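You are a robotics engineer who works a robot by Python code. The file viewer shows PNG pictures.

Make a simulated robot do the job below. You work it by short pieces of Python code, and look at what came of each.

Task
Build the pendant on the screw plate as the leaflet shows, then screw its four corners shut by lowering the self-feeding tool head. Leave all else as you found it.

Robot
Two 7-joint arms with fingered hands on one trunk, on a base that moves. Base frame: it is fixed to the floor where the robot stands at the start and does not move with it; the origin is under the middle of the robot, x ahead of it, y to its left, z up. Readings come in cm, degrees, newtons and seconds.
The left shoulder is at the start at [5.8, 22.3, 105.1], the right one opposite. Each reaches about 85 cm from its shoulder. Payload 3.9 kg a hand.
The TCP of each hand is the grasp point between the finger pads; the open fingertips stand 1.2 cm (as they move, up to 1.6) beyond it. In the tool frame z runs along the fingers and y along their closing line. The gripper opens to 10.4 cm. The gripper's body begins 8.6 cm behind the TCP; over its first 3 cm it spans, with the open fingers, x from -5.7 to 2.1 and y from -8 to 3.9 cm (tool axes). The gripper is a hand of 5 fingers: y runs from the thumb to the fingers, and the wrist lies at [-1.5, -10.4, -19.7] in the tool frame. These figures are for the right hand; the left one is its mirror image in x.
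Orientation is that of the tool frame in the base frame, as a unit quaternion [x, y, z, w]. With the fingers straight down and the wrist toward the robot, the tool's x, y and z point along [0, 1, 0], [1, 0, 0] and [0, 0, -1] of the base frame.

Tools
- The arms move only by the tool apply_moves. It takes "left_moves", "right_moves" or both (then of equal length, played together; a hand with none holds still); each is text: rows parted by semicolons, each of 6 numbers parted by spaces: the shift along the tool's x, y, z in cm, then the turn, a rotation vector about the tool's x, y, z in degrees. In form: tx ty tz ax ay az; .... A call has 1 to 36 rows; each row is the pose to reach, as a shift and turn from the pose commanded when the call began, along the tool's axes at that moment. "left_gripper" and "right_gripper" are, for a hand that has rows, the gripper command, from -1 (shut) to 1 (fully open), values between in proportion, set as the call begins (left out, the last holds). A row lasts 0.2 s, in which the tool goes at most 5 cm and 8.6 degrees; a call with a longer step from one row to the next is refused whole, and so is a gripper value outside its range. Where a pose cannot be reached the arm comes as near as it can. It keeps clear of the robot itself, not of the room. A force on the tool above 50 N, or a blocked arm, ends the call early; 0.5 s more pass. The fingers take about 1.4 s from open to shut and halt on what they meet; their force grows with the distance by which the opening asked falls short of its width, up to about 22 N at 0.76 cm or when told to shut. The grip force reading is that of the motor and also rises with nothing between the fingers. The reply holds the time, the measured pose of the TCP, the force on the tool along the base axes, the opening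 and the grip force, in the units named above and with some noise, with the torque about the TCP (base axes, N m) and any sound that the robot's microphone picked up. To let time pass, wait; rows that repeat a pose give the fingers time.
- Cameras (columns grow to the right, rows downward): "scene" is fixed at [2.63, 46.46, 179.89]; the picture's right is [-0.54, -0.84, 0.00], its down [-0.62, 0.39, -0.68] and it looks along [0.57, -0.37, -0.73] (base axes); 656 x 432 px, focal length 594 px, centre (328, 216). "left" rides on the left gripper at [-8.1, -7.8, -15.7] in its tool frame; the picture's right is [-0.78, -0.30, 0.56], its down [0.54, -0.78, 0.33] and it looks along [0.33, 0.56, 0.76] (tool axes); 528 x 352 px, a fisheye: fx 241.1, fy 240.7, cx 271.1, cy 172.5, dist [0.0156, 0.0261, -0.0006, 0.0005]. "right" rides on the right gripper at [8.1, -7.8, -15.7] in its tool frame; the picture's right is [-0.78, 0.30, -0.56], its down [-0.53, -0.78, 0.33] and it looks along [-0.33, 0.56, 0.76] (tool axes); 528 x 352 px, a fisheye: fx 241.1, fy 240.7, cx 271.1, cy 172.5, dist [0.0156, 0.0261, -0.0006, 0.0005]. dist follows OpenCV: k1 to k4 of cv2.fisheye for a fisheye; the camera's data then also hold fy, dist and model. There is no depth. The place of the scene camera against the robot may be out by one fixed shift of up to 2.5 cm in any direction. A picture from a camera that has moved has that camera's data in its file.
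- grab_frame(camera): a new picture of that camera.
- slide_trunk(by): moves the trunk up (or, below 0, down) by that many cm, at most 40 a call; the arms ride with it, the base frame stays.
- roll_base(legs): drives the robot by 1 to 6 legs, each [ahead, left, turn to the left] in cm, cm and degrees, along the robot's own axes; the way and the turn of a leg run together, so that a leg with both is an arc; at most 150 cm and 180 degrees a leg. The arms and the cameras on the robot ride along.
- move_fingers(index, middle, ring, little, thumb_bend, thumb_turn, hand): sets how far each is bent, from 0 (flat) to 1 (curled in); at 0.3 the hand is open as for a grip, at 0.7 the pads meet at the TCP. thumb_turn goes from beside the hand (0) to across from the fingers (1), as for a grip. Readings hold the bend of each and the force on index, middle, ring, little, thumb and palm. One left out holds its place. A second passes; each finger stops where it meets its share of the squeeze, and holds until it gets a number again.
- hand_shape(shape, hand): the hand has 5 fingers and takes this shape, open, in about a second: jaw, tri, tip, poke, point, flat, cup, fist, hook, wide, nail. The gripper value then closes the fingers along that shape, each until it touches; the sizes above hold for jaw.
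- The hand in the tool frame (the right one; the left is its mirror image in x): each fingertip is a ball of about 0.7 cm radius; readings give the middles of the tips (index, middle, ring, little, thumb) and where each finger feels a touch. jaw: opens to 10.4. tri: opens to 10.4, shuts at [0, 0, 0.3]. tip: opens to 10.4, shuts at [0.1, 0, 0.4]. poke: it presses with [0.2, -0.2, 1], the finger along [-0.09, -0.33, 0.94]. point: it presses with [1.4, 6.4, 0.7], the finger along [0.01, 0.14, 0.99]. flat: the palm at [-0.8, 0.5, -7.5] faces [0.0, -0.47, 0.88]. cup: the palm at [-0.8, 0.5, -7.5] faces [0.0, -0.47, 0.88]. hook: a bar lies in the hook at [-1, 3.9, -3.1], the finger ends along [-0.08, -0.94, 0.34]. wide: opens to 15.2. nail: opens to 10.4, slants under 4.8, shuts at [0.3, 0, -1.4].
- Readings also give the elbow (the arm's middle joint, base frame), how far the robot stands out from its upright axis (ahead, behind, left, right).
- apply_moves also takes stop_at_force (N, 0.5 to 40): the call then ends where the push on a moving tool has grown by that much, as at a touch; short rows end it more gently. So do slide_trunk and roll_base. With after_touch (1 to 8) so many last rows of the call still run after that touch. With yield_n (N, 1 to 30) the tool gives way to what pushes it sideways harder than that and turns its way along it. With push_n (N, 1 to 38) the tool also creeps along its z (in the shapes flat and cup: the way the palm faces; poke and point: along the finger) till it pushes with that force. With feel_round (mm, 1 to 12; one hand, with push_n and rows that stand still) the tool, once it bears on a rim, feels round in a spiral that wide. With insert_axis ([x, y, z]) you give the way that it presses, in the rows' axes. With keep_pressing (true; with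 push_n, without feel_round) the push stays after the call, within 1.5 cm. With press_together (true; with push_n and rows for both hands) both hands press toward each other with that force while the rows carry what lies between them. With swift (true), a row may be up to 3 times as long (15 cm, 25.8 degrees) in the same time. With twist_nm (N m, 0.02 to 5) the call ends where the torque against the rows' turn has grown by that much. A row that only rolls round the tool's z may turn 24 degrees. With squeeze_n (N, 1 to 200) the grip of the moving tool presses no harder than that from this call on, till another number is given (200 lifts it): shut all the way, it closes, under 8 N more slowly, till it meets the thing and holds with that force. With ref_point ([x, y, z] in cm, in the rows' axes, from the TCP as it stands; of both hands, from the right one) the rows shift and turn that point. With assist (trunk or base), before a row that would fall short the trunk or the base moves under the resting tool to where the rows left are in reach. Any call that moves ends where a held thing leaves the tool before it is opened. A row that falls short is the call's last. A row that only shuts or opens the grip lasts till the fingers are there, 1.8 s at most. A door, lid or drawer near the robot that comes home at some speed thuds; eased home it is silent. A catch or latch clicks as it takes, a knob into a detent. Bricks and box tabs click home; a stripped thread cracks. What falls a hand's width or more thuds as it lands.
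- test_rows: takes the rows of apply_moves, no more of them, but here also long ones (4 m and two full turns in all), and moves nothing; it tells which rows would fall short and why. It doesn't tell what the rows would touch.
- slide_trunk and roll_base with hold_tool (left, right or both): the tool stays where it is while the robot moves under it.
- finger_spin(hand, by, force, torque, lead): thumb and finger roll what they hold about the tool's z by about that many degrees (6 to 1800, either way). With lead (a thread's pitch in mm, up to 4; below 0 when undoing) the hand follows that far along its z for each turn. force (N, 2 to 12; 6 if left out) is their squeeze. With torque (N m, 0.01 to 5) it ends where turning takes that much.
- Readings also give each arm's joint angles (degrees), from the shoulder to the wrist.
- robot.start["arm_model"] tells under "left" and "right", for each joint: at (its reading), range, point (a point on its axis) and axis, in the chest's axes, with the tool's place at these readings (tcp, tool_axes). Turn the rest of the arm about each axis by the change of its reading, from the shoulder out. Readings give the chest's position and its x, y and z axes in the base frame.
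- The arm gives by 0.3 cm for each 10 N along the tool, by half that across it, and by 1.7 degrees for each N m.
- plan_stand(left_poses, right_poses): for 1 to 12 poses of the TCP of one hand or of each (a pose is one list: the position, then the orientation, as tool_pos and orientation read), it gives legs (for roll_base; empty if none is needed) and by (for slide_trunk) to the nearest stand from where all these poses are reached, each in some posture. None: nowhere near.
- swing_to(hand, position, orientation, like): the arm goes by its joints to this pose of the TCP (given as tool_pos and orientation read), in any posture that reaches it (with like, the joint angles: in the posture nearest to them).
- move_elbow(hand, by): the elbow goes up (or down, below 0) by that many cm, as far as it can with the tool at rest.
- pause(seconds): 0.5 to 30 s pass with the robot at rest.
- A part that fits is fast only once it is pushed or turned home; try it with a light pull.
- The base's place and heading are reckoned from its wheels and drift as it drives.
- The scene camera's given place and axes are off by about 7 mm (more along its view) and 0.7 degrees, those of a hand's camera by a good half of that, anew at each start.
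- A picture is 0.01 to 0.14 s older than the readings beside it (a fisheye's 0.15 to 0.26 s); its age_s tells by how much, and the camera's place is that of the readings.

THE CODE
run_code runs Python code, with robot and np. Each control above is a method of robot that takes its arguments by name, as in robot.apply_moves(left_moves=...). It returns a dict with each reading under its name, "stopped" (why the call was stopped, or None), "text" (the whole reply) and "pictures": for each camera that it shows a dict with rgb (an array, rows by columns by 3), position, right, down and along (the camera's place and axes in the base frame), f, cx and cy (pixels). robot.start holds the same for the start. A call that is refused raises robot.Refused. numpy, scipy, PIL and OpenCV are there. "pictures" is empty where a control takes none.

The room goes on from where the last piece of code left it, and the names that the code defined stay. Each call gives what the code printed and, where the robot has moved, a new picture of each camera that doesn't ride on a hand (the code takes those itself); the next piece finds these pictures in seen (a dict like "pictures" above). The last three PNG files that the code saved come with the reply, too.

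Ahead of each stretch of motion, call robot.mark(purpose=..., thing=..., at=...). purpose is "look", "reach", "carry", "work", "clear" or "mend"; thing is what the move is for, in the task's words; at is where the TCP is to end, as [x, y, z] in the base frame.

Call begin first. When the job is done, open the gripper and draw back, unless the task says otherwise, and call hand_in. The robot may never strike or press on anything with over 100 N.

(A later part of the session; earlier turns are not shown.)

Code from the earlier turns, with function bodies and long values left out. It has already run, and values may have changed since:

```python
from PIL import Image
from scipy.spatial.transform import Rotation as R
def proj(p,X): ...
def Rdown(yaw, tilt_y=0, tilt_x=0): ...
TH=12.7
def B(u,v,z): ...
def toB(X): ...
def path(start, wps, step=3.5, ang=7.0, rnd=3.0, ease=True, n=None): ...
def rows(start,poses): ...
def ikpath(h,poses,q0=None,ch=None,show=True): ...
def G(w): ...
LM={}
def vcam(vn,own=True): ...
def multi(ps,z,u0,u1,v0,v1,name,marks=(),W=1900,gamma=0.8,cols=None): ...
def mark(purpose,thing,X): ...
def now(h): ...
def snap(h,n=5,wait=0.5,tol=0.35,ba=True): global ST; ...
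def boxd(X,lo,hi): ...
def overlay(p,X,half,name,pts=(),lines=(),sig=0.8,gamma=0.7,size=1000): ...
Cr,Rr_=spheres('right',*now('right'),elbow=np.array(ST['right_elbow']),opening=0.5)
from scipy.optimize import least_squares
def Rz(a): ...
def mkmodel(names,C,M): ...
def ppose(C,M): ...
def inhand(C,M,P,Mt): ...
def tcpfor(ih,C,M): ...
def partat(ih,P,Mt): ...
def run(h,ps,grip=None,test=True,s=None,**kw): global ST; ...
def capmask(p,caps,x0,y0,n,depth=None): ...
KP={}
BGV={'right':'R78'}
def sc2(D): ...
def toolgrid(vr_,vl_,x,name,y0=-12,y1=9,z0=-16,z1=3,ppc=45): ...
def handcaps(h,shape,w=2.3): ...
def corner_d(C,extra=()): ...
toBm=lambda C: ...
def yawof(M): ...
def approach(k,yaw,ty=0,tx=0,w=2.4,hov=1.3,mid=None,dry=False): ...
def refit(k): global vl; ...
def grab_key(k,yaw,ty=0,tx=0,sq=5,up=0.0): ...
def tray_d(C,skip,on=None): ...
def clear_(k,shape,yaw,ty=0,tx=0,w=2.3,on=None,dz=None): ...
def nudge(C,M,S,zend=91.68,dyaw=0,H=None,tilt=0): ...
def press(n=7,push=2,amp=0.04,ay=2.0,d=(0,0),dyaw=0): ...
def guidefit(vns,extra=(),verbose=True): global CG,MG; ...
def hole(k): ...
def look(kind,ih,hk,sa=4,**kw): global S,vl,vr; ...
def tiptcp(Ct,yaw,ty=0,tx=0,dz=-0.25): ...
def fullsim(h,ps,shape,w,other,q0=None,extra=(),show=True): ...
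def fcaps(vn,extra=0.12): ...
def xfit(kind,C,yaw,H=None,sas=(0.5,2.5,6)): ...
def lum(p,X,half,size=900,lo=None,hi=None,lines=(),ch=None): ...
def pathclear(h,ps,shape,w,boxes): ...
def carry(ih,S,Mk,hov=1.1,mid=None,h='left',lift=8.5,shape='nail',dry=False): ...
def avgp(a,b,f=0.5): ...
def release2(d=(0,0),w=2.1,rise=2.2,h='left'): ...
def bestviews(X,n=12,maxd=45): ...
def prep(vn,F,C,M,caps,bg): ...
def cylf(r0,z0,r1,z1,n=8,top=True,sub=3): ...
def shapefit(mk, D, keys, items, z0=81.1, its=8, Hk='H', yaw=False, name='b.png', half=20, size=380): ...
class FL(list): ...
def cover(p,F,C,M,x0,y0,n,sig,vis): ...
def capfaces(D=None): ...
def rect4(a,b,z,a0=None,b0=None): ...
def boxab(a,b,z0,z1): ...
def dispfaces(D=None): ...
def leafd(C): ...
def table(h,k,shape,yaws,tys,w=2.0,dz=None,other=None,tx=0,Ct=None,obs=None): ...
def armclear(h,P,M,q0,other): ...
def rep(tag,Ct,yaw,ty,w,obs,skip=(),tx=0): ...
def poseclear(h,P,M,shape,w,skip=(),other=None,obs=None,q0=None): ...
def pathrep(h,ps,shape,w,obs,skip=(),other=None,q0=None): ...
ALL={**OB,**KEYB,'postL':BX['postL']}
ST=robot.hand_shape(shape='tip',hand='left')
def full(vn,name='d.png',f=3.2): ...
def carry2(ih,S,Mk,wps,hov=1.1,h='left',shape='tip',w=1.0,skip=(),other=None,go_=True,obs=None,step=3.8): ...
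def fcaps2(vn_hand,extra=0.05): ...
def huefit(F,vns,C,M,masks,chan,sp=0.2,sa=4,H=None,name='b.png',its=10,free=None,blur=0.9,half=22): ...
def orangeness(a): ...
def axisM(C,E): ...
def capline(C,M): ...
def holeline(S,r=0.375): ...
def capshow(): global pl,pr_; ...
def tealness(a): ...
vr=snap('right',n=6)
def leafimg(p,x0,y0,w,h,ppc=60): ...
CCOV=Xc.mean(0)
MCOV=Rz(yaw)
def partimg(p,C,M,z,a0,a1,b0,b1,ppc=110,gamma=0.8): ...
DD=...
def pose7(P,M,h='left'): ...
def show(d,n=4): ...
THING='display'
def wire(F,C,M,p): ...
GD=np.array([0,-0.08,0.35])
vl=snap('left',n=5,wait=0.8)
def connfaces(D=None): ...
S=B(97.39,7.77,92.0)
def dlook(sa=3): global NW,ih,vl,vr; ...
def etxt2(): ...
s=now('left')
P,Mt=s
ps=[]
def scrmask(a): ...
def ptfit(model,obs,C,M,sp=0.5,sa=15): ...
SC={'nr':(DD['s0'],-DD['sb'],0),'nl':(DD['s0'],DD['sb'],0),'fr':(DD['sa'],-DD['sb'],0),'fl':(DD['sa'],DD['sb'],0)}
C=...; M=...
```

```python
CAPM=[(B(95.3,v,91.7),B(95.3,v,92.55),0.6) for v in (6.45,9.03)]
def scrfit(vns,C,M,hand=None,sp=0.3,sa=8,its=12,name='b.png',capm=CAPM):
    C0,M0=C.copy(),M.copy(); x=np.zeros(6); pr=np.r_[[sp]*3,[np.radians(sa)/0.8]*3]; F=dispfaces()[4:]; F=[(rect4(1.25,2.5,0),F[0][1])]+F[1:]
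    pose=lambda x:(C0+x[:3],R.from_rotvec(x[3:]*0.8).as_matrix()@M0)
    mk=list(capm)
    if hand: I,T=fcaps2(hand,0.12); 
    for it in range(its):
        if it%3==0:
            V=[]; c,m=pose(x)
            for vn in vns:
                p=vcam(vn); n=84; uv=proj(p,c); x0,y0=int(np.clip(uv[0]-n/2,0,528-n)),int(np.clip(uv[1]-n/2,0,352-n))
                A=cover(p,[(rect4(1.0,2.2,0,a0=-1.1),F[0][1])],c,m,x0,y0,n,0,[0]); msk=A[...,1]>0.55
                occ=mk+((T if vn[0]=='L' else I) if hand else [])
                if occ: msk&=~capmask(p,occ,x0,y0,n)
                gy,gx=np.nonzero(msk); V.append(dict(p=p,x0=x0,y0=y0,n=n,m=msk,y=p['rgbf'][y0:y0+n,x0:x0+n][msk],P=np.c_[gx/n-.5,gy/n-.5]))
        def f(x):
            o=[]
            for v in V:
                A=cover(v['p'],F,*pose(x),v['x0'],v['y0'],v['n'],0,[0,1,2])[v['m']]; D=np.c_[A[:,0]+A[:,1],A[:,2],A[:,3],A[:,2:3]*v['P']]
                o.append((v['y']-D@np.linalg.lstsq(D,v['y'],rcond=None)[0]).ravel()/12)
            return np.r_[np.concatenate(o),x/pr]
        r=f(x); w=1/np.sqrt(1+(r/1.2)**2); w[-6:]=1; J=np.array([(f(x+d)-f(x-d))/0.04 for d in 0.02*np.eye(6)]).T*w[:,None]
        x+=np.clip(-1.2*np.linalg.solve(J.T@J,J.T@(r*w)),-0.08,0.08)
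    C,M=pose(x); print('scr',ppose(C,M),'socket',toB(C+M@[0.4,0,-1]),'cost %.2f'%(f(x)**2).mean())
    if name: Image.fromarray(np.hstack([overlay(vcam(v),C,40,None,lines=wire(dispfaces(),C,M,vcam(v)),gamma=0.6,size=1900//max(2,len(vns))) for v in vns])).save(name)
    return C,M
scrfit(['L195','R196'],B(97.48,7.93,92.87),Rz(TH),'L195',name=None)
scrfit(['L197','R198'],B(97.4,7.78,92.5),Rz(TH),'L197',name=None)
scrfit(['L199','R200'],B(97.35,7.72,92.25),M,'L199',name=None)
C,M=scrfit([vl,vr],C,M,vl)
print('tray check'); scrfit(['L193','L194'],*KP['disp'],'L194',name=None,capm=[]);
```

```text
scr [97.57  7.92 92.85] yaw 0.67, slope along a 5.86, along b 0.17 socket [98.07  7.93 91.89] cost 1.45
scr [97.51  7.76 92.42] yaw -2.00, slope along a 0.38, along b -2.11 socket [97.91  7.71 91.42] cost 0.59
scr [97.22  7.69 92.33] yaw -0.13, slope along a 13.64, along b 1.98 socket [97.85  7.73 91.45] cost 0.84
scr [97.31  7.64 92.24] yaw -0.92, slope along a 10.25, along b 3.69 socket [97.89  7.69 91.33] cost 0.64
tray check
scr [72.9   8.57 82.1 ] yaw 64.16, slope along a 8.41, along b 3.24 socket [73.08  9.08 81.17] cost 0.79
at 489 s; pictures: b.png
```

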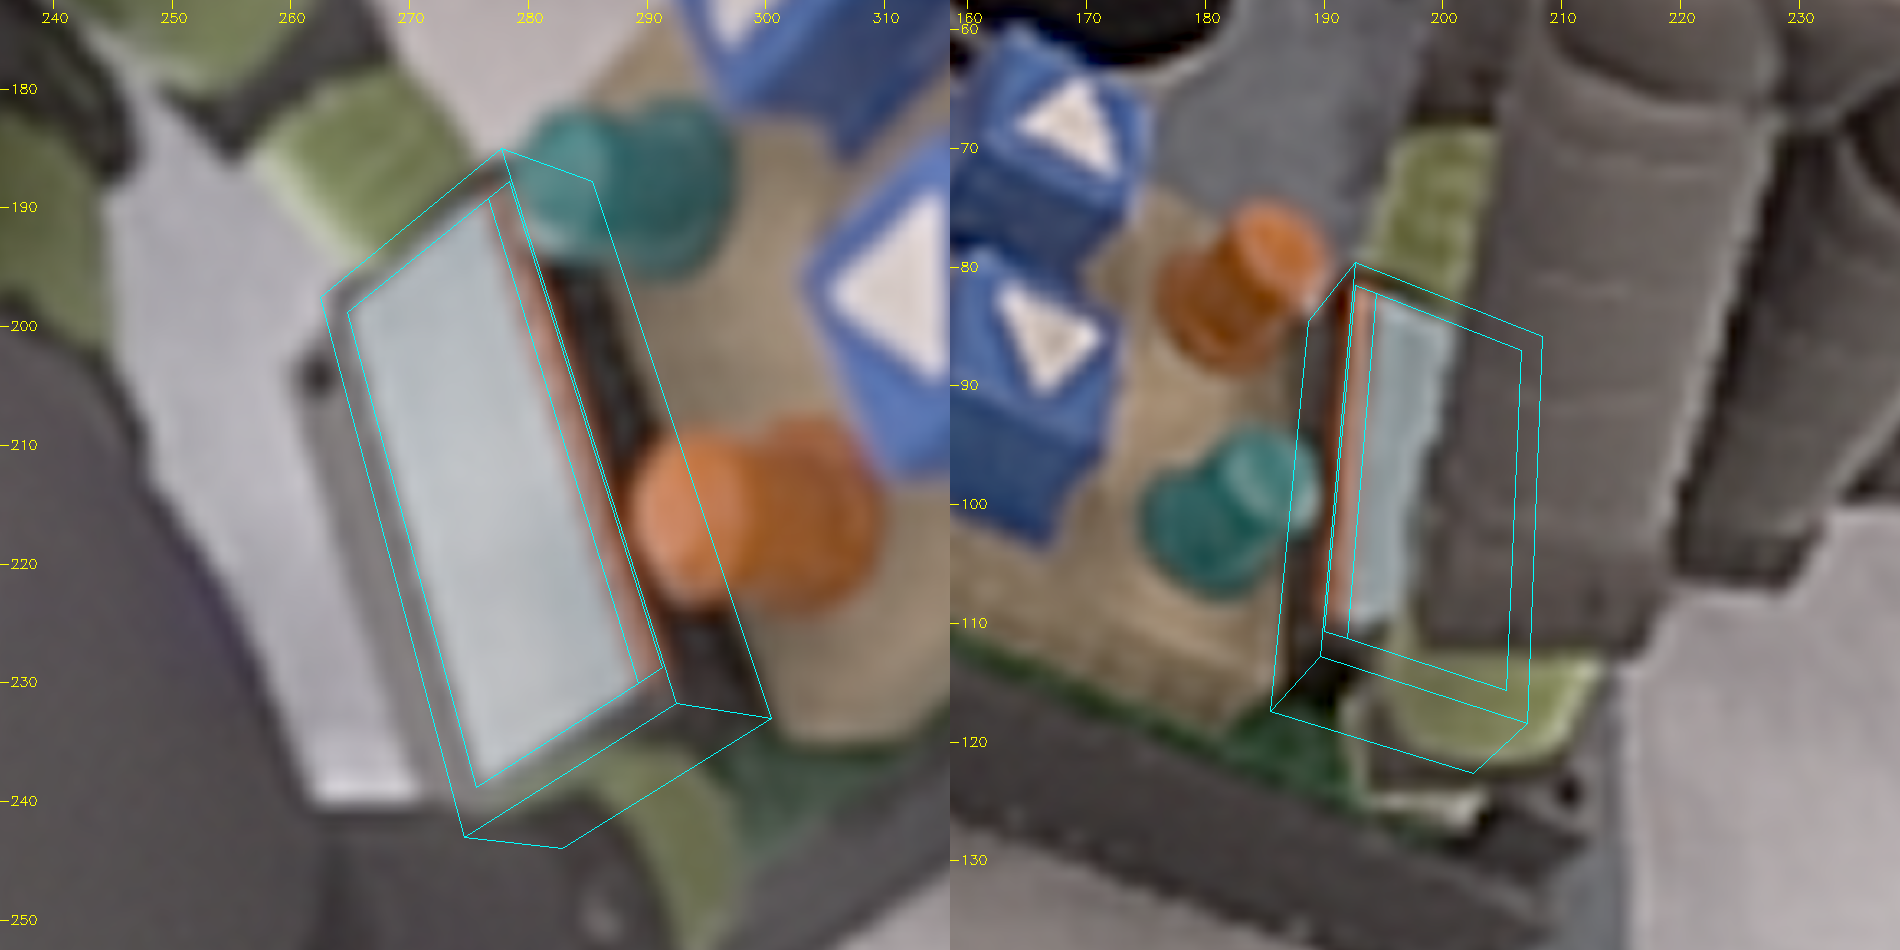

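```python
SD=dict(sa=0.8,s0=-0.76,s1=-0.98,sb=1.94); GAM=1.0
def scrF(D): 
    up=np.array([0,0,1.]); return [(rect4(1.25,2.5,0),up),(rect4(D['sa'],D['sb'],0,a0=D['s0']),up),(rect4(D['s0'],D['sb'],0,a0=D['s1']),up)]
def scrprep(vn,c,m,occ):
    p=vcam(vn); n=84; uv=proj(p,c); x0,y0=int(np.clip(uv[0]-n/2,0,528-n)),int(np.clip(uv[1]-n/2,0,352-n))
    A=cover(p,[(rect4(1.0,2.2,0,a0=-1.15),np.array([0,0,1.]))],c,m,x0,y0,n,0,[0]); msk=A[...,1]>0.5
    if occ: msk&=~capmask(p,occ,x0,y0,n)
    gy,gx=np.nonzero(msk); return dict(p=p,x0=x0,y0=y0,n=n,m=msk,y=(np.clip(p['rgbf'][y0:y0+n,x0:x0+n][msk],0,255)/180)**GAM*180/GAM**.5,P=np.c_[gx/n-.5,gy/n-.5])
def scrres(v,F,c,m):
    A=cover(v['p'],F,c,m,v['x0'],v['y0'],v['n'],0,[0,1,2])[v['m']]; D=np.c_[A[:,0]+A[:,1],A[:,2],A[:,3],A[:,2:3]*v['P']]
    return (v['y']-D@np.linalg.lstsq(D,v['y'],rcond=None)[0]).ravel()/12
def gn(f,x,its,pre=None):
    for it in range(its):
        if pre and it%3==0: pre(x)
        r=f(x); w=1/np.sqrt(1+(r/1.2)**2); w[-len(x):]=1; J=np.array([(f(x+d)-f(x-d))/0.04 for d in 0.02*np.eye(len(x))]).T*w[:,None]
        x=x+np.clip(-1.1*np.linalg.solve(J.T@J,J.T@(r*w)),-0.08,0.08)
    return x
def scrfit(vns,C,M,hand=None,sp=0.3,sa=8,its=12,name=None,capm=CAPM):
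    pr=np.r_[[sp]*3,[np.radians(sa)/0.8]*3]; F=scrF(SD); pose=lambda x:(C+x[:3],R.from_rotvec(x[3:]*0.8).as_matrix()@M); V=[]
    I,T=fcaps2(hand,0.12) if hand else ([],[])
    def pre(x): V[:]=[scrprep(vn,*pose(x),list(capm)+(T if vn[0]=='L' else I)) for vn in vns]
    f=lambda x:np.r_[np.concatenate([scrres(v,F,*pose(x)) for v in V]),x/pr]
    x=gn(f,np.zeros(6),its,pre); c,m=pose(x); print('scr',vns,ppose(c,m),'socket',toB(c+m@[0.4,0,-1]),'cost %.2f'%(f(x)**2).mean())
    if name: Image.fromarray(np.hstack([overlay(vcam(v),c,40,None,lines=wire(dispfaces(),c,m,vcam(v)),gamma=0.6,size=950) for v in vns])).save(name)
    return c,m
for GAM in (1.0,2.2):
    ks=['sa','s0','s1','sb']; cal_=[('L193',B(72.84,8.58,82.09),Rz(TH+61.35)),('L194',B(72.84,8.64,82.09),Rz(TH+62.0))]
    V=[scrprep(vn,c,m,fcaps2(vn,0.12)[1]) for vn,c,m in cal_]; x0=np.array([0.8,-0.76,-0.98,1.94])
    f=lambda x:np.r_[np.concatenate([scrres(v,scrF(dict(zip(ks,x0+x[:4]))),c+m@[0,x[4+i],0],m) for i,(v,(vn,c,m)) in enumerate(zip(V,cal_))]),x/0.3]
    x=gn(f,np.zeros(6),8); SD=dict(zip(ks,x0+x[:4])); print(GAM,{k:round(v,3) for k,v in SD.items()},x[4:],(f(x)**2).mean())
    scrfit(['L194'],*cal_[1][1:],'L194',capm=[],sp=0.05)
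    scrfit(['L195','R196'],B(97.48,7.93,92.87),Rz(TH),'L195')
    scrfit(['L197','R198'],B(97.4,7.78,92.5),Rz(TH),'L197')
    scrfit(['L199','R200'],B(97.35,7.72,92.25),Rz(TH),'L199')
    C,M=scrfit([vl,vr],B(97.31,7.65,92.23),Rz(TH),vl,name='b.png')
```

```text
1.0 {'sa': np.float64(0.92), 's0': np.float64(-0.739), 's1': np.float64(-0.91), 'sb': np.float64(1.923)} [-0.05 -0.03] 0.3879132946461945
scr ['L194'] [72.88  8.64 82.1 ] yaw 61.39, slope along a 2.77, along b -0.65 socket [73.1   9.03 81.12] cost 0.62
scr ['L195', 'R196'] [97.44  7.95 92.88] yaw -2.68, slope along a 1.09, along b -2.78 socket [97.86  7.88 91.89] cost 0.86
scr ['L197', 'R198'] [97.31  7.81 92.49] yaw -3.05, slope along a -0.85, along b -2.93 socket [97.7   7.74 91.49] cost 0.68
scr ['L199', 'R200'] [97.36  7.66 92.27] yaw -2.21, slope along a 3.02, along b -0.18 socket [97.81  7.64 91.29] cost 0.66
scr ['L201', 'R202'] [97.24  7.65 92.25] yaw -2.17, slope along a 5.59, along b 2.12 socket [97.73  7.67 91.3 ] cost 0.69
2.2 {'sa': np.float64(0.819), 's0': np.float64(-0.739), 's1': np.float64(-0.844), 'sb': np.float64(1.836)} [-0.03 -0.04] 0.1297238933177466
scr ['L194'] [72.88  8.62 82.08] yaw 61.72, slope along a 0.17, along b -0.15 socket [73.07  8.97 81.08] cost 0.12
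scr ['L195', 'R196'] [97.42  7.99 92.9 ] yaw -3.05, slope along a 0.94, along b -3.30 socket [97.83  7.91 91.91] cost 0.32
scr ['L197', 'R198'] [97.27  7.86 92.54] yaw -3.94, slope along a -0.21, along b -3.91 socket [97.66  7.76 91.54] cost 0.22
scr ['L199', 'R200'] [97.35  7.7  92.31] yaw -3.59, slope along a 3.60, along b -1.51 socket [97.81  7.64 91.33] cost 0.18
scr ['L201', 'R202'] [97.23  7.69 92.28] yaw -2.94, slope along a 5.72, along b 1.56 socket [97.73  7.69 91.32] cost 0.29
at 489 s; pictures: b.png
```

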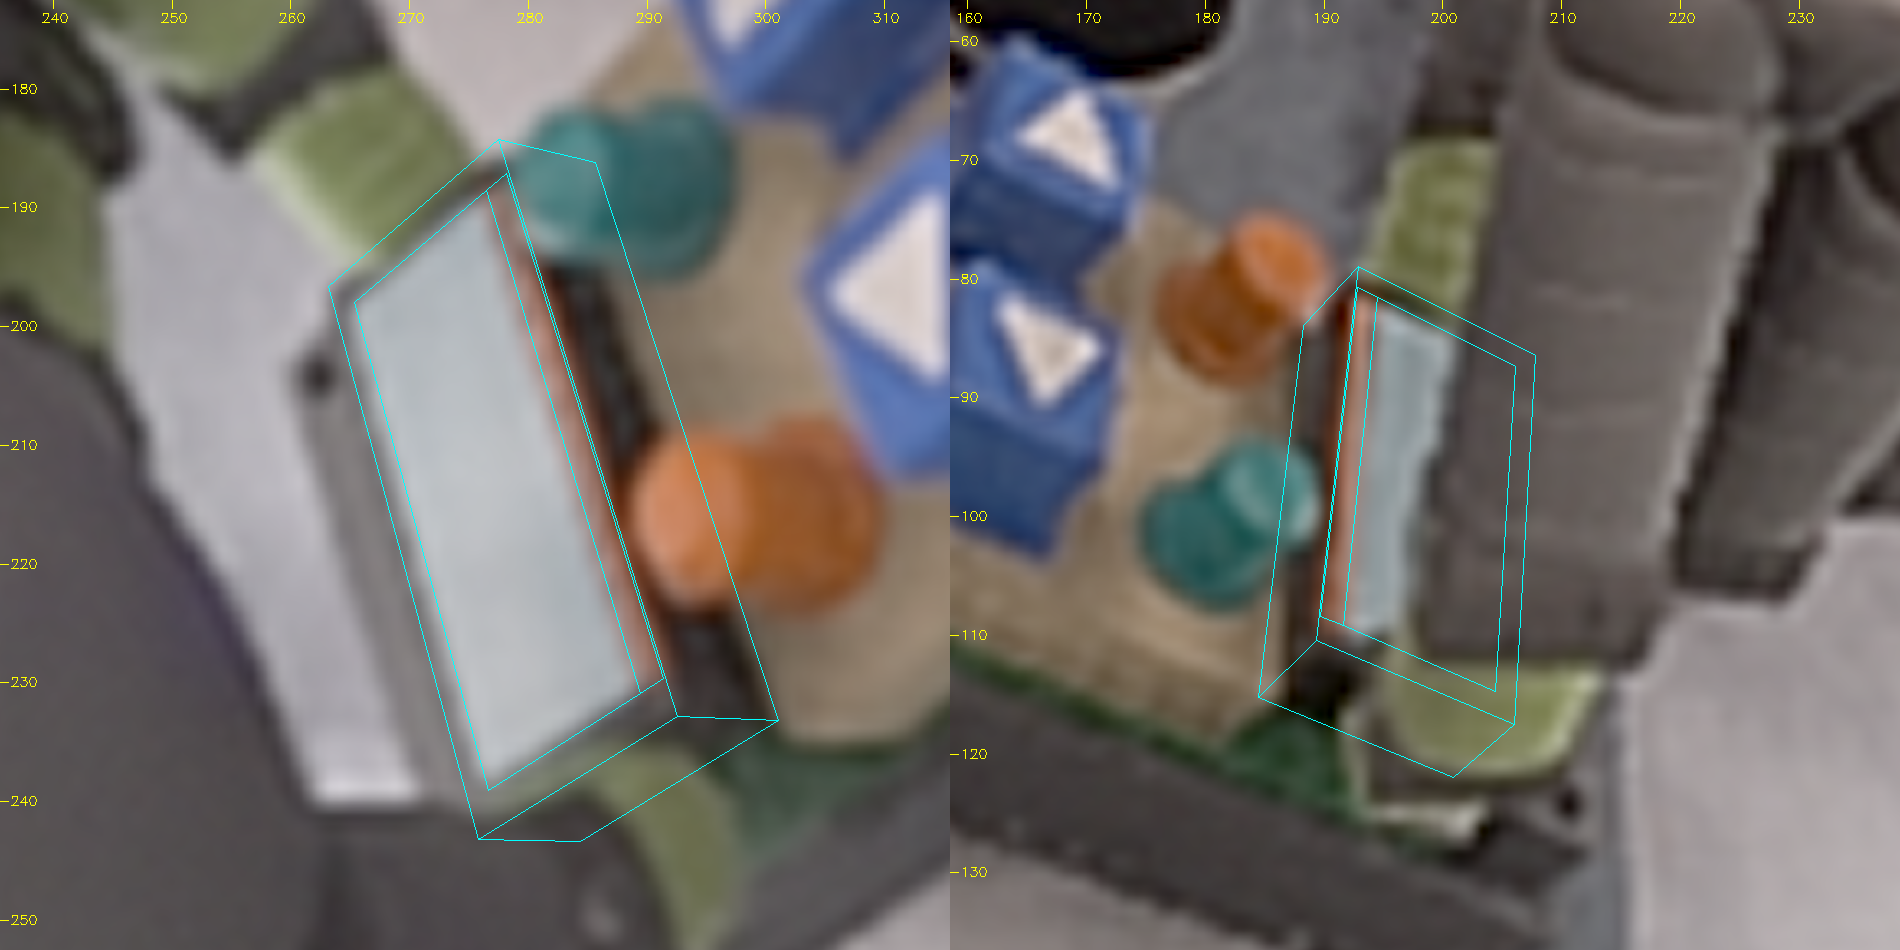

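```python
GAM=2.2
def dlook():
    global vl,vr
    vl=snap('left',n=5); vr=snap('right',n=5,wait=0); print(ST['left_finger forces'],ST['left_mean force'],ST.get('left_touch'))
    return scrfit([vl,vr],C,M,vl,name='b.png')
s=now('left'); P,Mt=s; cc=P+Mt@GD; ps=[]
for dz,dv,du,yw,ang in ((0.12,0,0,0,0),(0.18,0.03,0.02,0.5,1),(0.18,0.07,0.04,1.2,2),(0.18,0.11,0.06,2,3),(0.18,0.15,0.07,2.5,3),(0.18,0.13,0.07,1.0,3),(0.18,0.10,0.07,0,3),(0.18,0.11,0.07,1.3,3),(0.18,0.11,0.07,1.3,3)):
    Rr=Rz(yw)@R.from_rotvec(np.radians(ang)*B(0,1,0)).as_matrix(); ps.append((cc+Rr@(P-cc)+B(du,dv,dz),Rr@Mt))
run('left',ps,s=s,push_n=2,test=False,insert_axis=[float(a) for a in Mt.T@[0,0,-1]]); etxt2()
C,M=dlook()
```

```text
left t 490.6 B [97.33  7.68 92.25] yaw -89.8 zax [ 0.32 -0.01 -0.95] F [0.22 0.05 0.6 ] T [-0.03 -0.01  0.02] w 3.68 gf 4.3 ff [3.2, 0.0, 0.0, 0.0, 3.1, 0.0]
   q [105.9, 8.4, -88.1, 38.7, 117.6, -63.1, -70.0] elbow [ 65.43  32.14 108.14] tips [-0.05, 2.37, 0.22] [-0.15, -2.58, 0.21] stopped: None
[]
L203 landmarks 9 TCP [97.31  7.73 92.25] yaw -89.72 zax [0.3186, -0.0115] VD [-0.02 -0.02  0.04  0.03 -0.    0.01] F [0.36 0.23 1.4 ] w 3.68
R204 landmarks 4 TCP [100.66  -5.65  96.28] yaw 63.46 zax [0.339, 0.0622] VD [ 0.01 -0.05  0.03 -0.01 -0.    0.01] F [ 0.32 -0.38 -0.4 ] w 1.15
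[3.2, 0.0, 0.1, 0.1, 3.1, 0.1] [0.49, 0.3, 1.52] [[-0.1, 2.11, 0.31], None, None, None, [-0.15, -2.29, 0.2]]
scr ['L203', 'R204'] [97.3   7.84 92.06] yaw 2.50, slope along a -0.61, along b 0.54 socket [97.69  7.86 91.06] cost 0.26
at 491 s; pictures: scene, b.png
```

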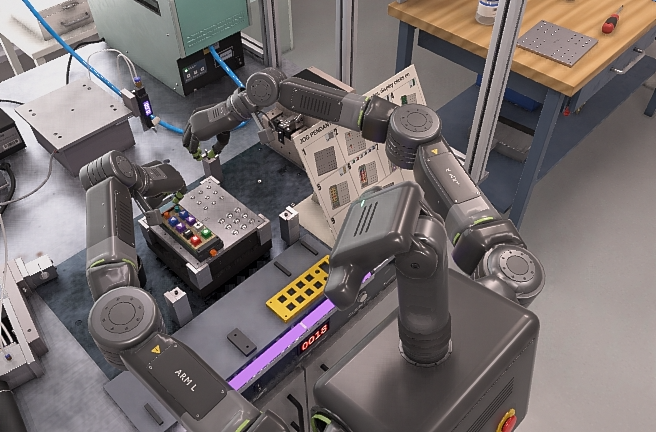

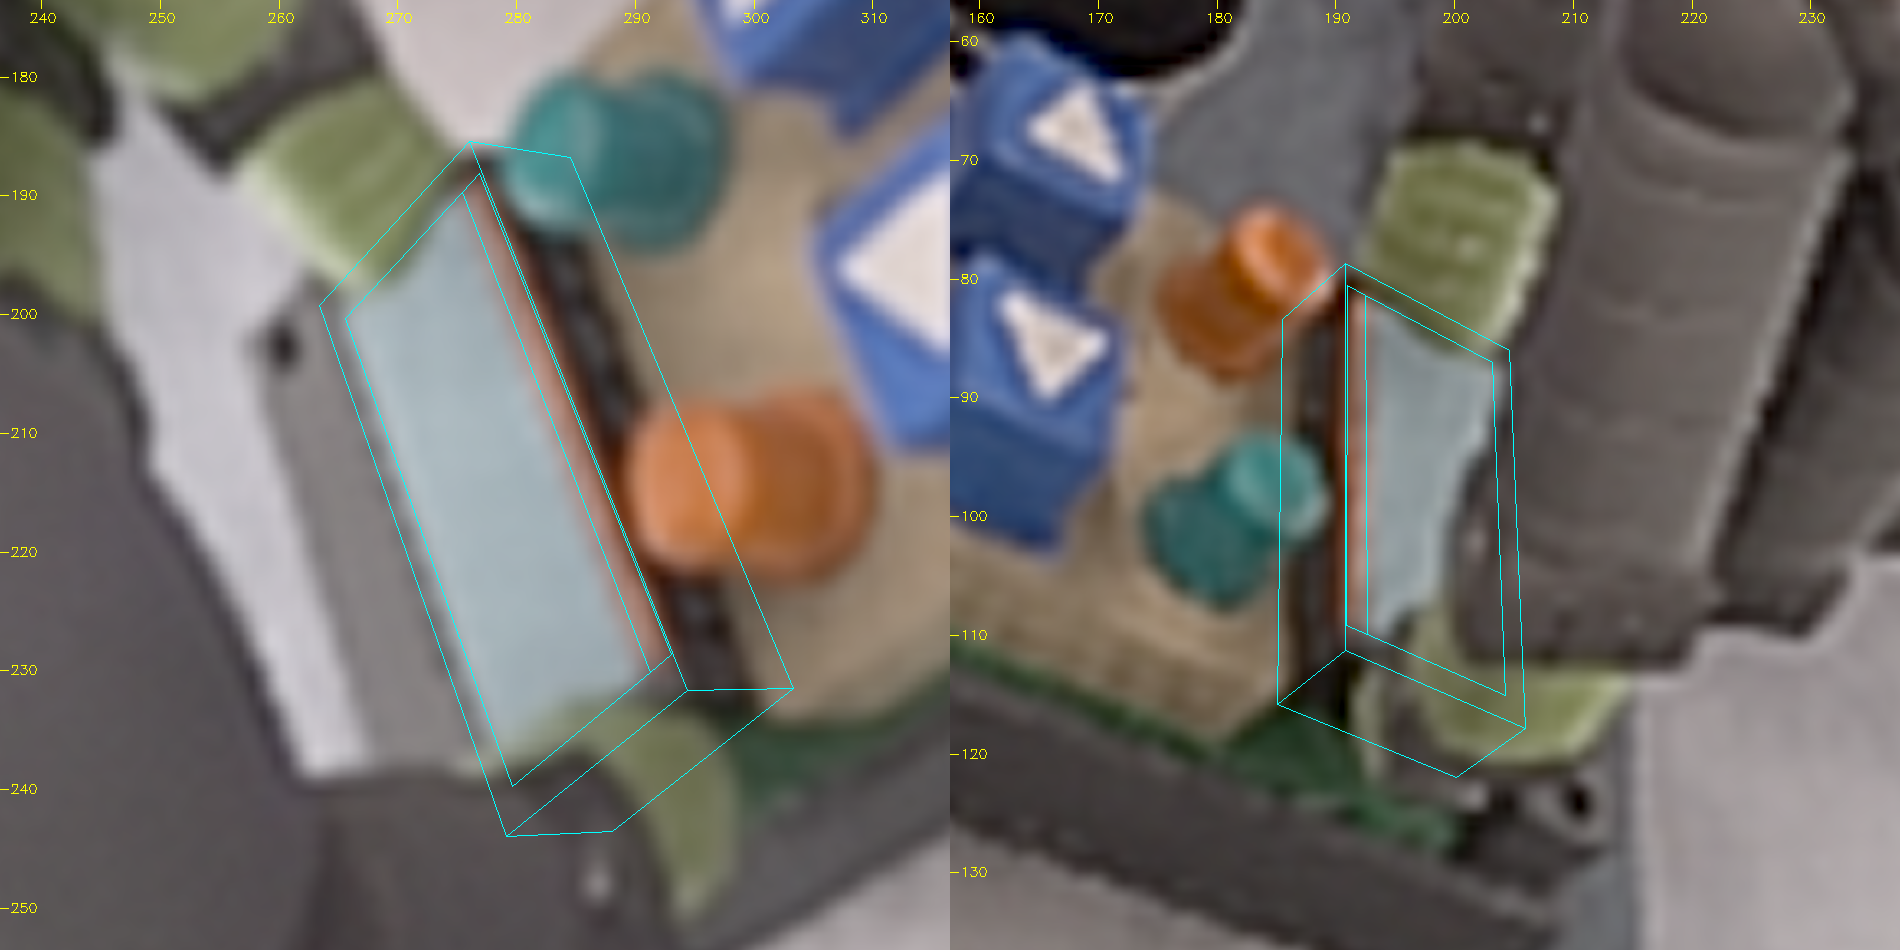

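```python
s=now('left'); P,Mt=s
run('left',[(P+B(0.02,-0.03,0),Mt)]*8,s=s,push_n=11,squeeze_n=13,grip=-1,test=False,insert_axis=[float(a) for a in Mt.T@[0,0,-1]]); etxt2(); print([k for k in ST if 'sound' in k.lower()])
C,M=dlook()
```

```text
left t 492.9 B [97.26  7.79 92.04] yaw -89.6 zax [ 0.32 -0.01 -0.95] F [-1.42  1.45 10.1 ] T [ 0.03 -0.01  0.05] w 3.38 gf 12.9 ff [11.3, 0.0, 0.1, 0.0, 14.6, 0.0]
   q [105.3, 8.2, -87.9, 38.4, 117.3, -62.7, -70.3] elbow [ 65.53  31.78 108.08] tips [-0.02, 2.24, 0.37] [0.03, -2.53, 0.22] stopped: None
['heard: snap']
['heard: snap']
[]
L205 landmarks 9 TCP [97.33  7.71 91.95] yaw -89.59 zax [0.3234, -0.0111] VD [-0.01  0.04  0.05  0.03  0.01  0.03] F [-1.43  1.86 10.3 ] w 3.38
R206 landmarks 5 TCP [100.59  -5.62  96.27] yaw 63.43 zax [0.3391, 0.0605] VD [-0.02 -0.    0.02 -0.02  0.02  0.03] F [ 0.15  0.68 -0.2 ] w 1.15
[11.3, 0.0, 0.0, 0.0, 14.5, 0.0] [-2.09, 0.3, 10.54] [[0.01, 2.07, 0.42], None, None, None, [-0.04, -2.38, 0.35]]
scr ['L205', 'R206'] [97.38  7.92 91.93] yaw -4.21, slope along a 0.16, along b -5.35 socket [97.78  7.8  90.94] cost 0.33
at 493 s; pictures: scene, b.png
```

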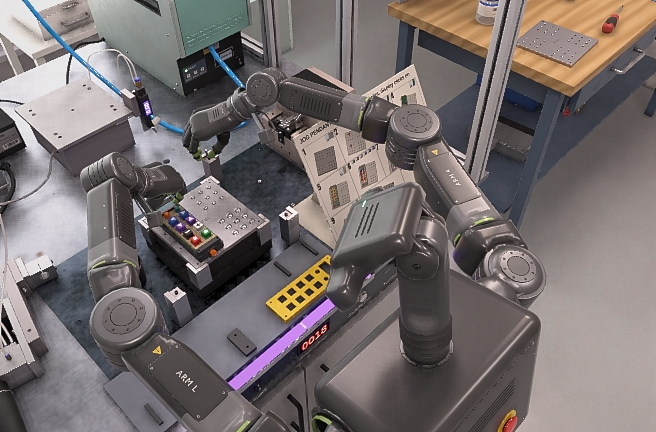

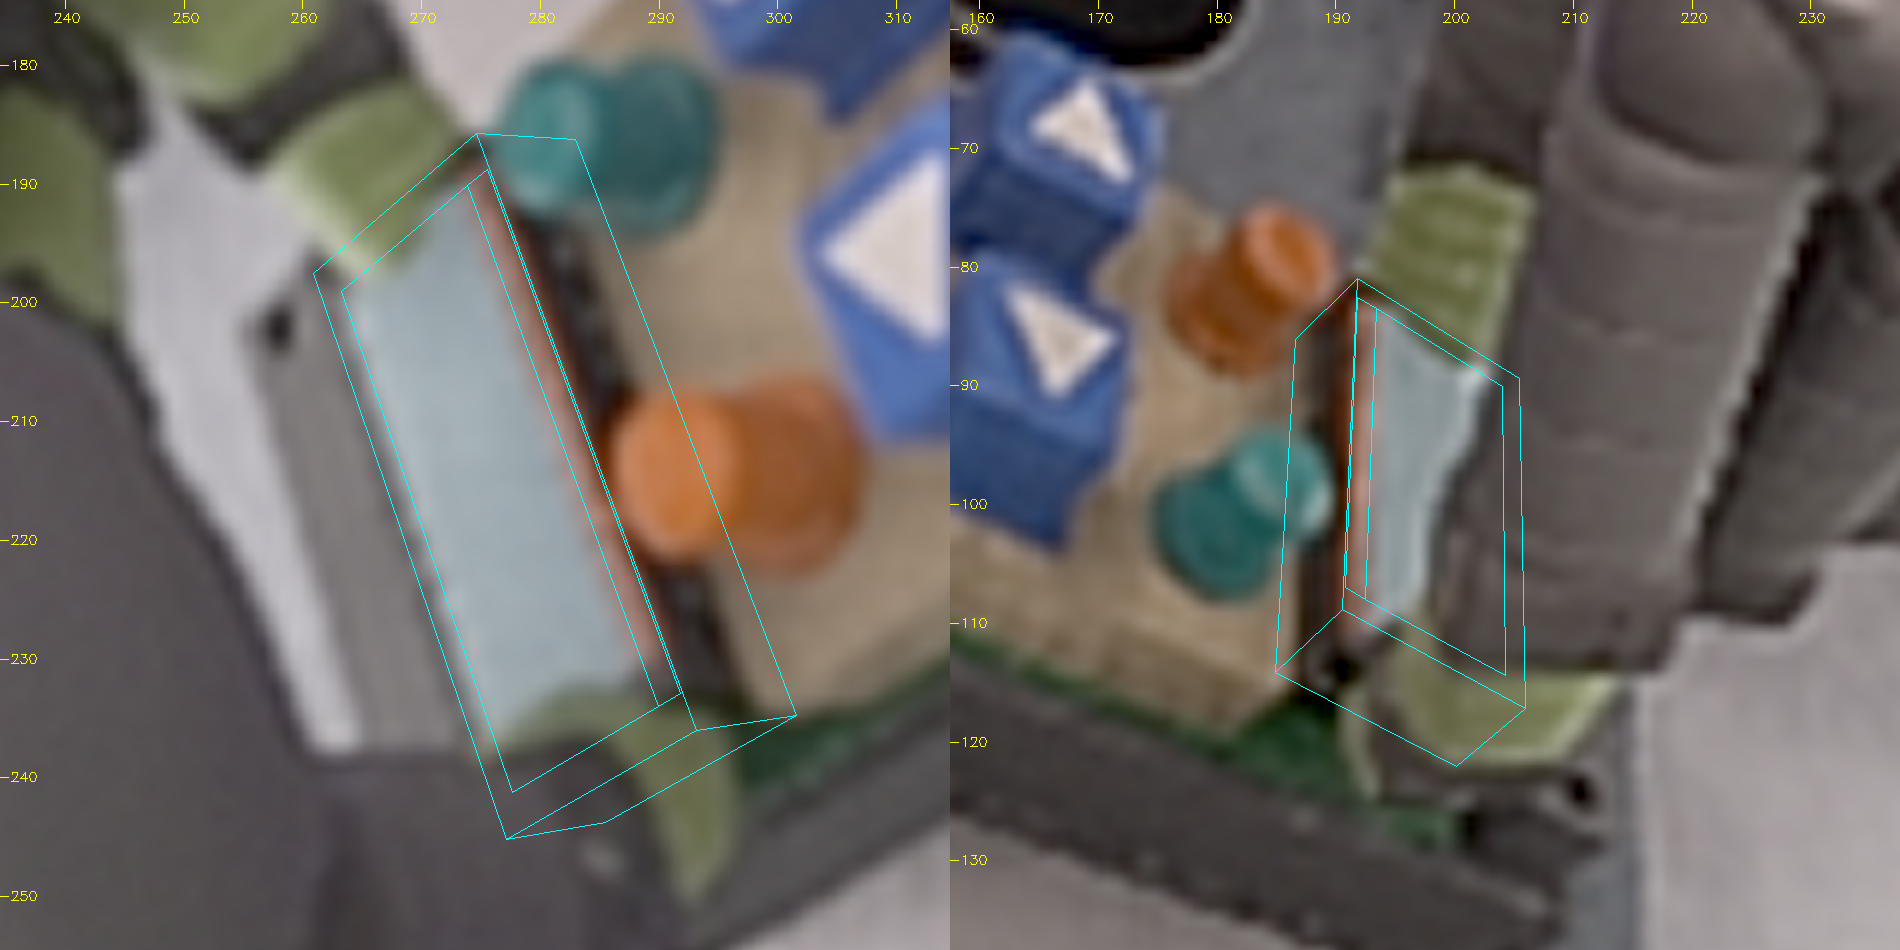

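```python
s=now('left'); P,Mt=s
mark('clear',THING,P+[0,0,3.2])
run('left',[(P+[0,0,0.12],Mt),(P+[0,0,0.22],Mt),(P+[0,0,0.25],Mt),(P+[0,0,0.3],Mt),(P+[0,0,0.35],Mt),(P+[0,0,0.8],Mt),(P+[0,0,2.0],Mt),(P+B(-0.3,0,3.4),Mt)],s=s,grip=G(5.6),squeeze_n=200); etxt2()
vl=snap('left',n=6); vr=snap('right',n=6,wait=0); BGV['right']=vr
C,M=scrfit([vl,vr],S,Rz(TH),None,name='b.png',sa=3)
multi([vcam(vl),vcam(vr)],92.7,83,100.5,3,12,'c.png')
```

```text
left t 495.5 B [97.13  7.5  94.67] yaw -89.7 zax [ 0.32 -0.01 -0.95] F [ 0.27 -0.16 -0.4 ] T [ 0.    0.   -0.01] w 5.67 gf 0.1 ff [0.0, 0.1, 0.0, 0.1, 0.1, 0.0]
   q [107.7, 7.9, -86.5, 37.9, 116.8, -65.5, -69.0] elbow [ 65.13  31.91 109.04] tips [0.02, 3.52, 0.46] [0.04, -3.58, 0.22] stopped: None
[]
L207 landmarks 8 TCP [97.08  7.71 94.71] yaw -89.63 zax [0.3195, -0.0111] VD [-0.01  0.06 -0.03  0.04 -0.02 -0.  ] F [ 0.55  0.18 -0.5 ] w 5.67
R208 landmarks 6 TCP [100.66  -5.63  96.26] yaw 63.46 zax [0.3387, 0.062] VD [ 0.05  0.04 -0.01  0.   -0.02  0.02] F [ 0.09  0.39 -0.3 ] w 1.15
scr ['L207', 'R208'] [97.34  7.78 91.99] yaw -0.72, slope along a -2.50, along b -0.98 socket [97.69  7.76 90.97] cost 0.38
at 496 s; pictures: scene, b.png, c.png
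```

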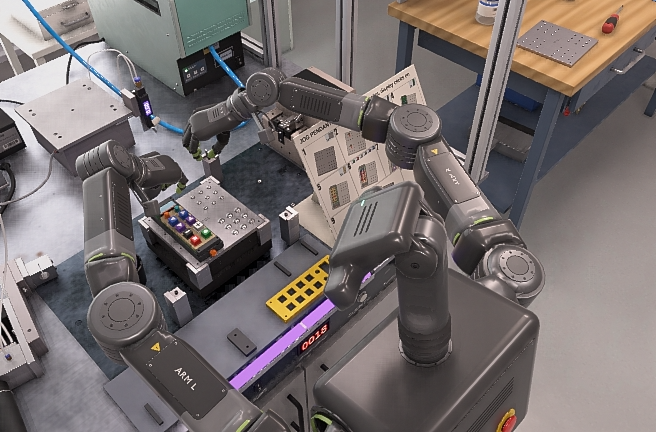

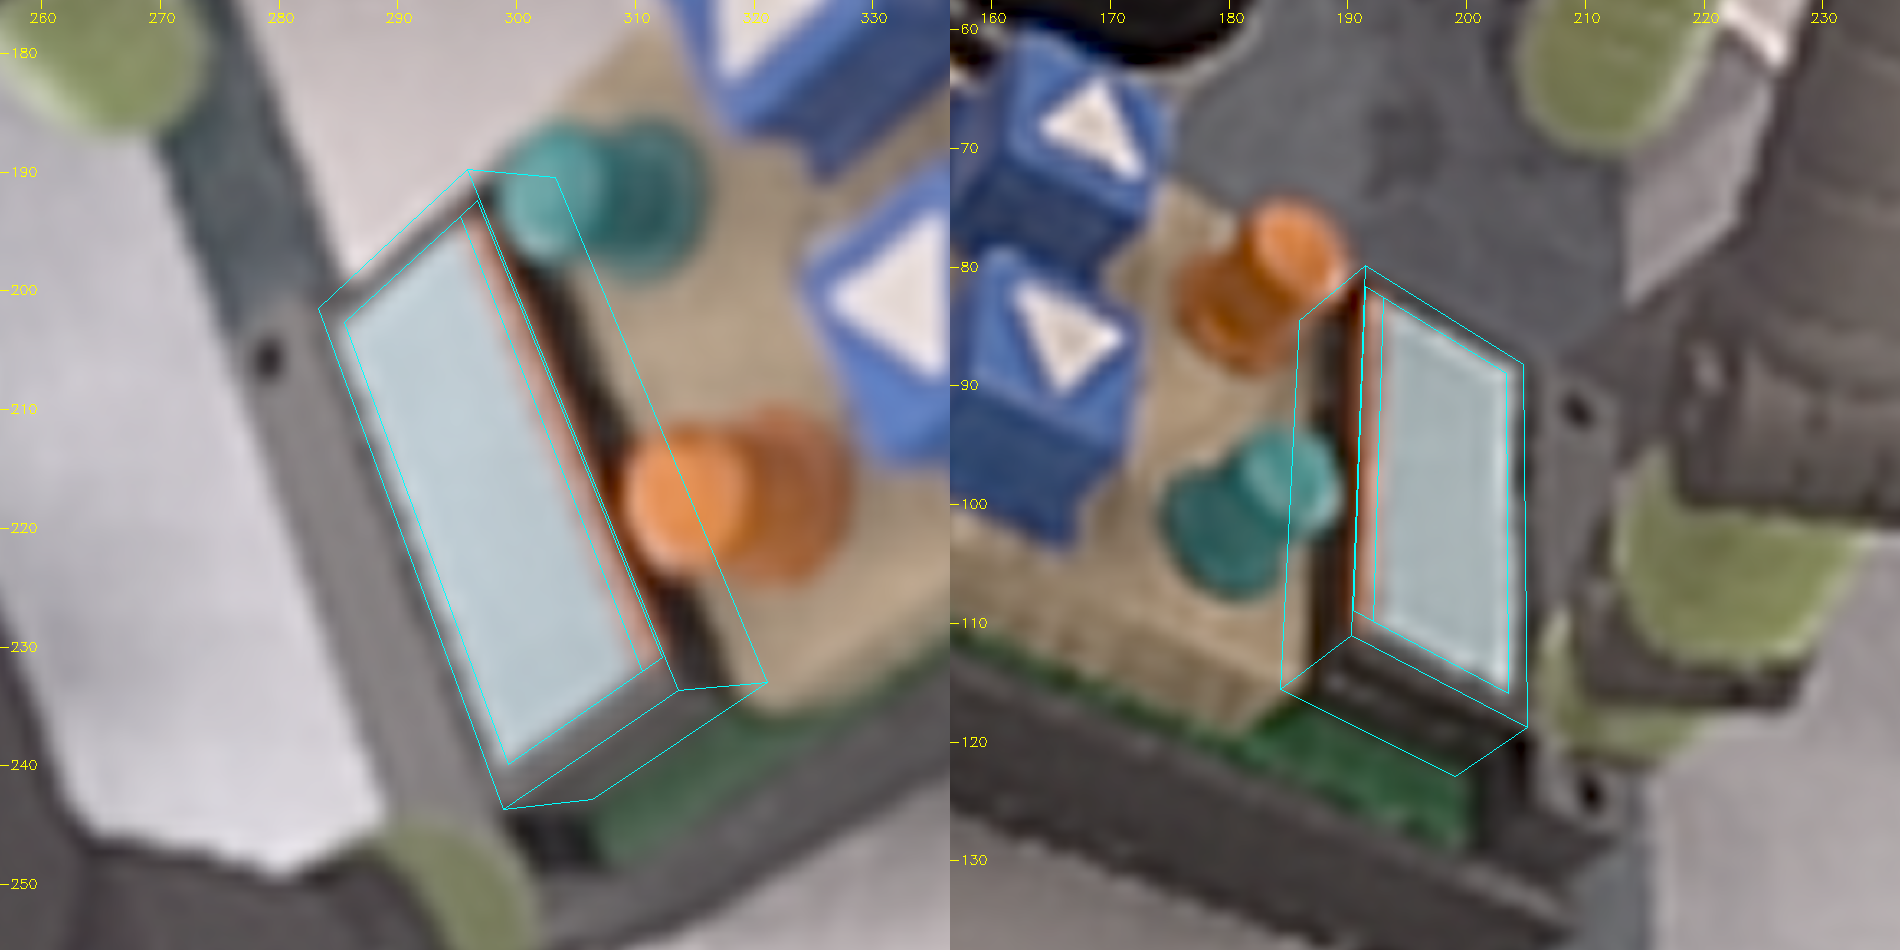

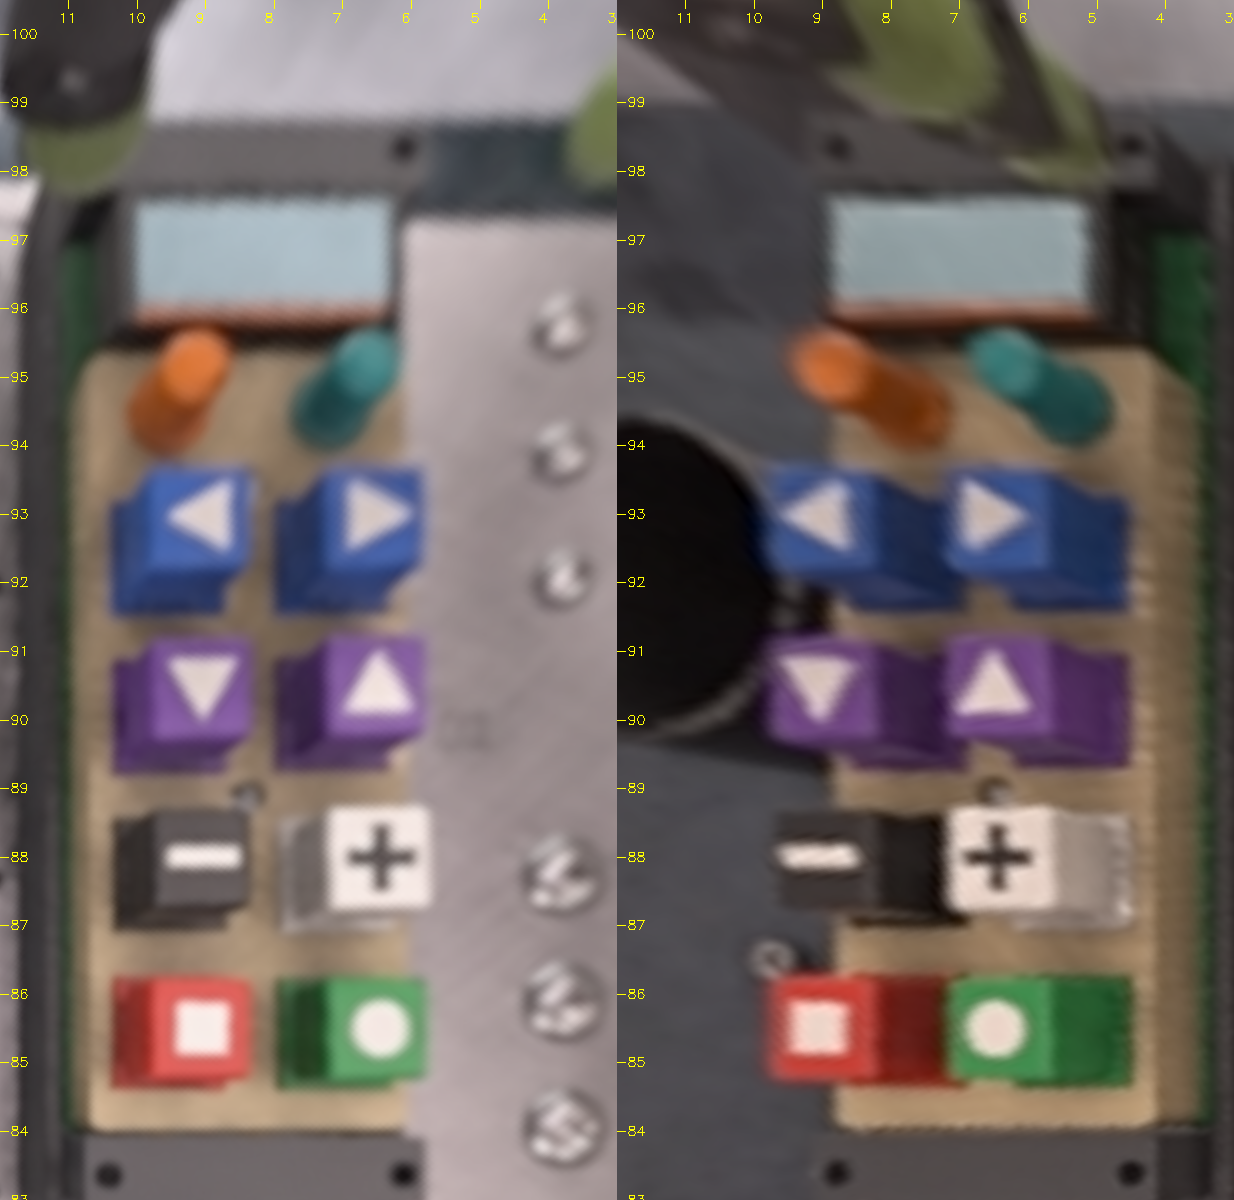

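```python
_hc=handcaps
def handcaps(h,shape,w=2.3):
    if shape not in ('tri','jaw'): return _hc(h,shape,w)
    C,Rr,gp=_hc(h,'tip',w); o=(w-1.0)/2; s=np.array([1 if h=='left' else -1,1,1]); Cs=[C];Rs=[Rr]
    for x in ((-0.85,0.9) if shape=='tri' else (-0.6,1.1,2.8,4.3)):
        I=[(x,1.15+o,.4),(x,2.05+o*.9,-1.1),(x,2.8+o*.7,-3.5),(x,3.0,-8.2)]
        for a,b,r in ((I[0],I[1],.72),(I[1],I[2],.8),(I[2],I[3],.9)):
            for f in np.linspace(0,1,6): Cs.append([(np.array(a)*(1-f)+np.array(b)*f)*s]); Rs.append([r])
    return np.vstack(Cs),np.concatenate(Rs),gp
ALL['dispS']=((96.4,5.55,0),(98.4,9.95,92.0))
COV=mkmodel([k for k in LM if k.startswith(('cs','cov'))],CCOV,MCOV)
GC=np.array([0,-0.08,0.37]); Mc=Rdown(TH-180.5); Pc=CCOV+MCOV@[-0.1,0,-0.42]-Mc@GC
s=now('left'); Pm=B(76,9,96); Mm=Rdown(TH-135,5,0)
ps1=path(s,[(B(90,8,97),Rdown(TH-102,16,0)),(Pm,Mm)],step=4,ang=8); pathrep('left',ps1,'tip',5.6,ALL,other=(Cr,Rr_))
print(show(poseclear('left',Pm,Mm,'tri',10.4,other=(Cr,Rr_),obs=ALL)))
ps2=path((Pm,Mm),[(Pc+B(0,3,7),Rdown(TH-175)),(Pc+[0,0,1.9],Mc)],step=3,ang=7.5); pathrep('left',ps2,'tri',7.6,ALL,('cover',),other=(Cr,Rr_))
print(robot.test_rows(left_moves=rows(s,ps1+ps2+[(Pc,Mc)]))['text'].split('\n')[0])
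ihc=inhand(CCOV,MCOV,Pc,Mc); Pt,Mt=tcpfor(ihc,B(91.28,7.75,94.3),Rz(TH))
ps3=path((Pc,Mc),[(Pc+B(0,1,5),Mc),(B(69,7,95.5),Rdown(TH-160)),(B(80,9,97),Rdown(TH-110)),(Pt+[0,0,2],Mt),(Pt,Mt)],step=3.8,ang=7.5,rnd=3.5)
pathrep('left',ps3,'tri',6,ALL,('cover',),other=(Cr,Rr_),q0=list(ikpath('left',ps1+ps2,show=False)[-1][0]))
def partclear(ih,ps,dims,obs,skip=()):
    g=np.array([[a,b,z] for a in np.linspace(-dims[0],dims[0],19) for b in np.linspace(-dims[1],dims[1],7) for z in (-dims[2],0)]); mn={}
    for i,(P,M) in enumerate(ps):
        C,Mp=partat(ih,P,M); X=C+g@Mp.T; d={k:boxd(toBm(X),*b[:2]).min() for k,b in obs.items() if k not in skip and len(b)==2}; d['leaf']=leafd(X).min(); d['other']=(np.linalg.norm(X[:,None]-Cr[None],axis=2)-Rr_).min()
        for k,v in d.items():
            if k not in mn or v<mn[k][0]: mn[k]=(round(float(v),2),i)
    print('part',{k:v for k,v in sorted(mn.items(),key=lambda a:a[1][0]) if v[0]<3})
partclear(ihc,ps3,(8.8,3,1.3),ALL,('cover',))
```

```text
8 {'ik': (np.float64(-0.01), 7), 'capL': (1.92, 0), 'capR': (1.97, 0), 'k00': (2.33, 0), 'dispS': (2.37, 0), 'k01': (2.41, 0), 'guide': (2.62, 0), 'k10': (2.74, 1), 'k30': (2.88, 3), 'k11': (3.01, 1), 'k31': (3.06, 4), 'k20': (3.09, 2), 'k21': (3.21, 3), 'wall': (3.54, 0)} [108  20 -82  72 130 -91 -79]
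{'guide': 5.33, 'fixt': 5.53, 'k31': 5.57, 'postL': 6.5}
9 {'ik': (np.float64(-0.01), 6), 'other': (1.47, 8), 'arm': (1.47, 8), 'strip1': (1.52, 8), 'tray': (1.96, 8)} [  99   -8  -89   61  123 -103 -107]
every row is in reach
17 {'ik': (np.float64(-0.02), 13), 'k11': (1.09, 16), 'k10': (1.35, 16), 'k00': (1.36, 16), 'k01': (1.38, 16), 'tray': (1.67, 0), 'strip1': (1.68, 0), 'guide': (1.71, 16), 'other': (1.75, 1), 'arm': (1.75, 1), 'k20': (1.92, 16), 'k21': (2.28, 16), 'capR': (2.8, 16), 'k30': (2.89, 13), 'k31': (3.28, 13), 'capL': (3.35, 16), 'fixt': (3.77, 16)} [108   5 -88  32 125 -81 -63]
part {'k00': (0.26, 16), 'k01': (0.26, 16), 'k10': (0.26, 16), 'k11': (0.26, 16), 'k20': (0.26, 16), 'k21': (0.26, 16), 'k30': (0.26, 16), 'k31': (0.26, 16), 'capR': (0.28, 16), 'capL': (0.34, 16), 'dispS': (1.0, 16), 'wall': (1.3, 16), 'guide': (1.51, 16), 'tray': (1.6, 0), 'strip1': (2.44, 0), 'strip2': (2.51, 0)}
at 496 s; pictures: scene
```

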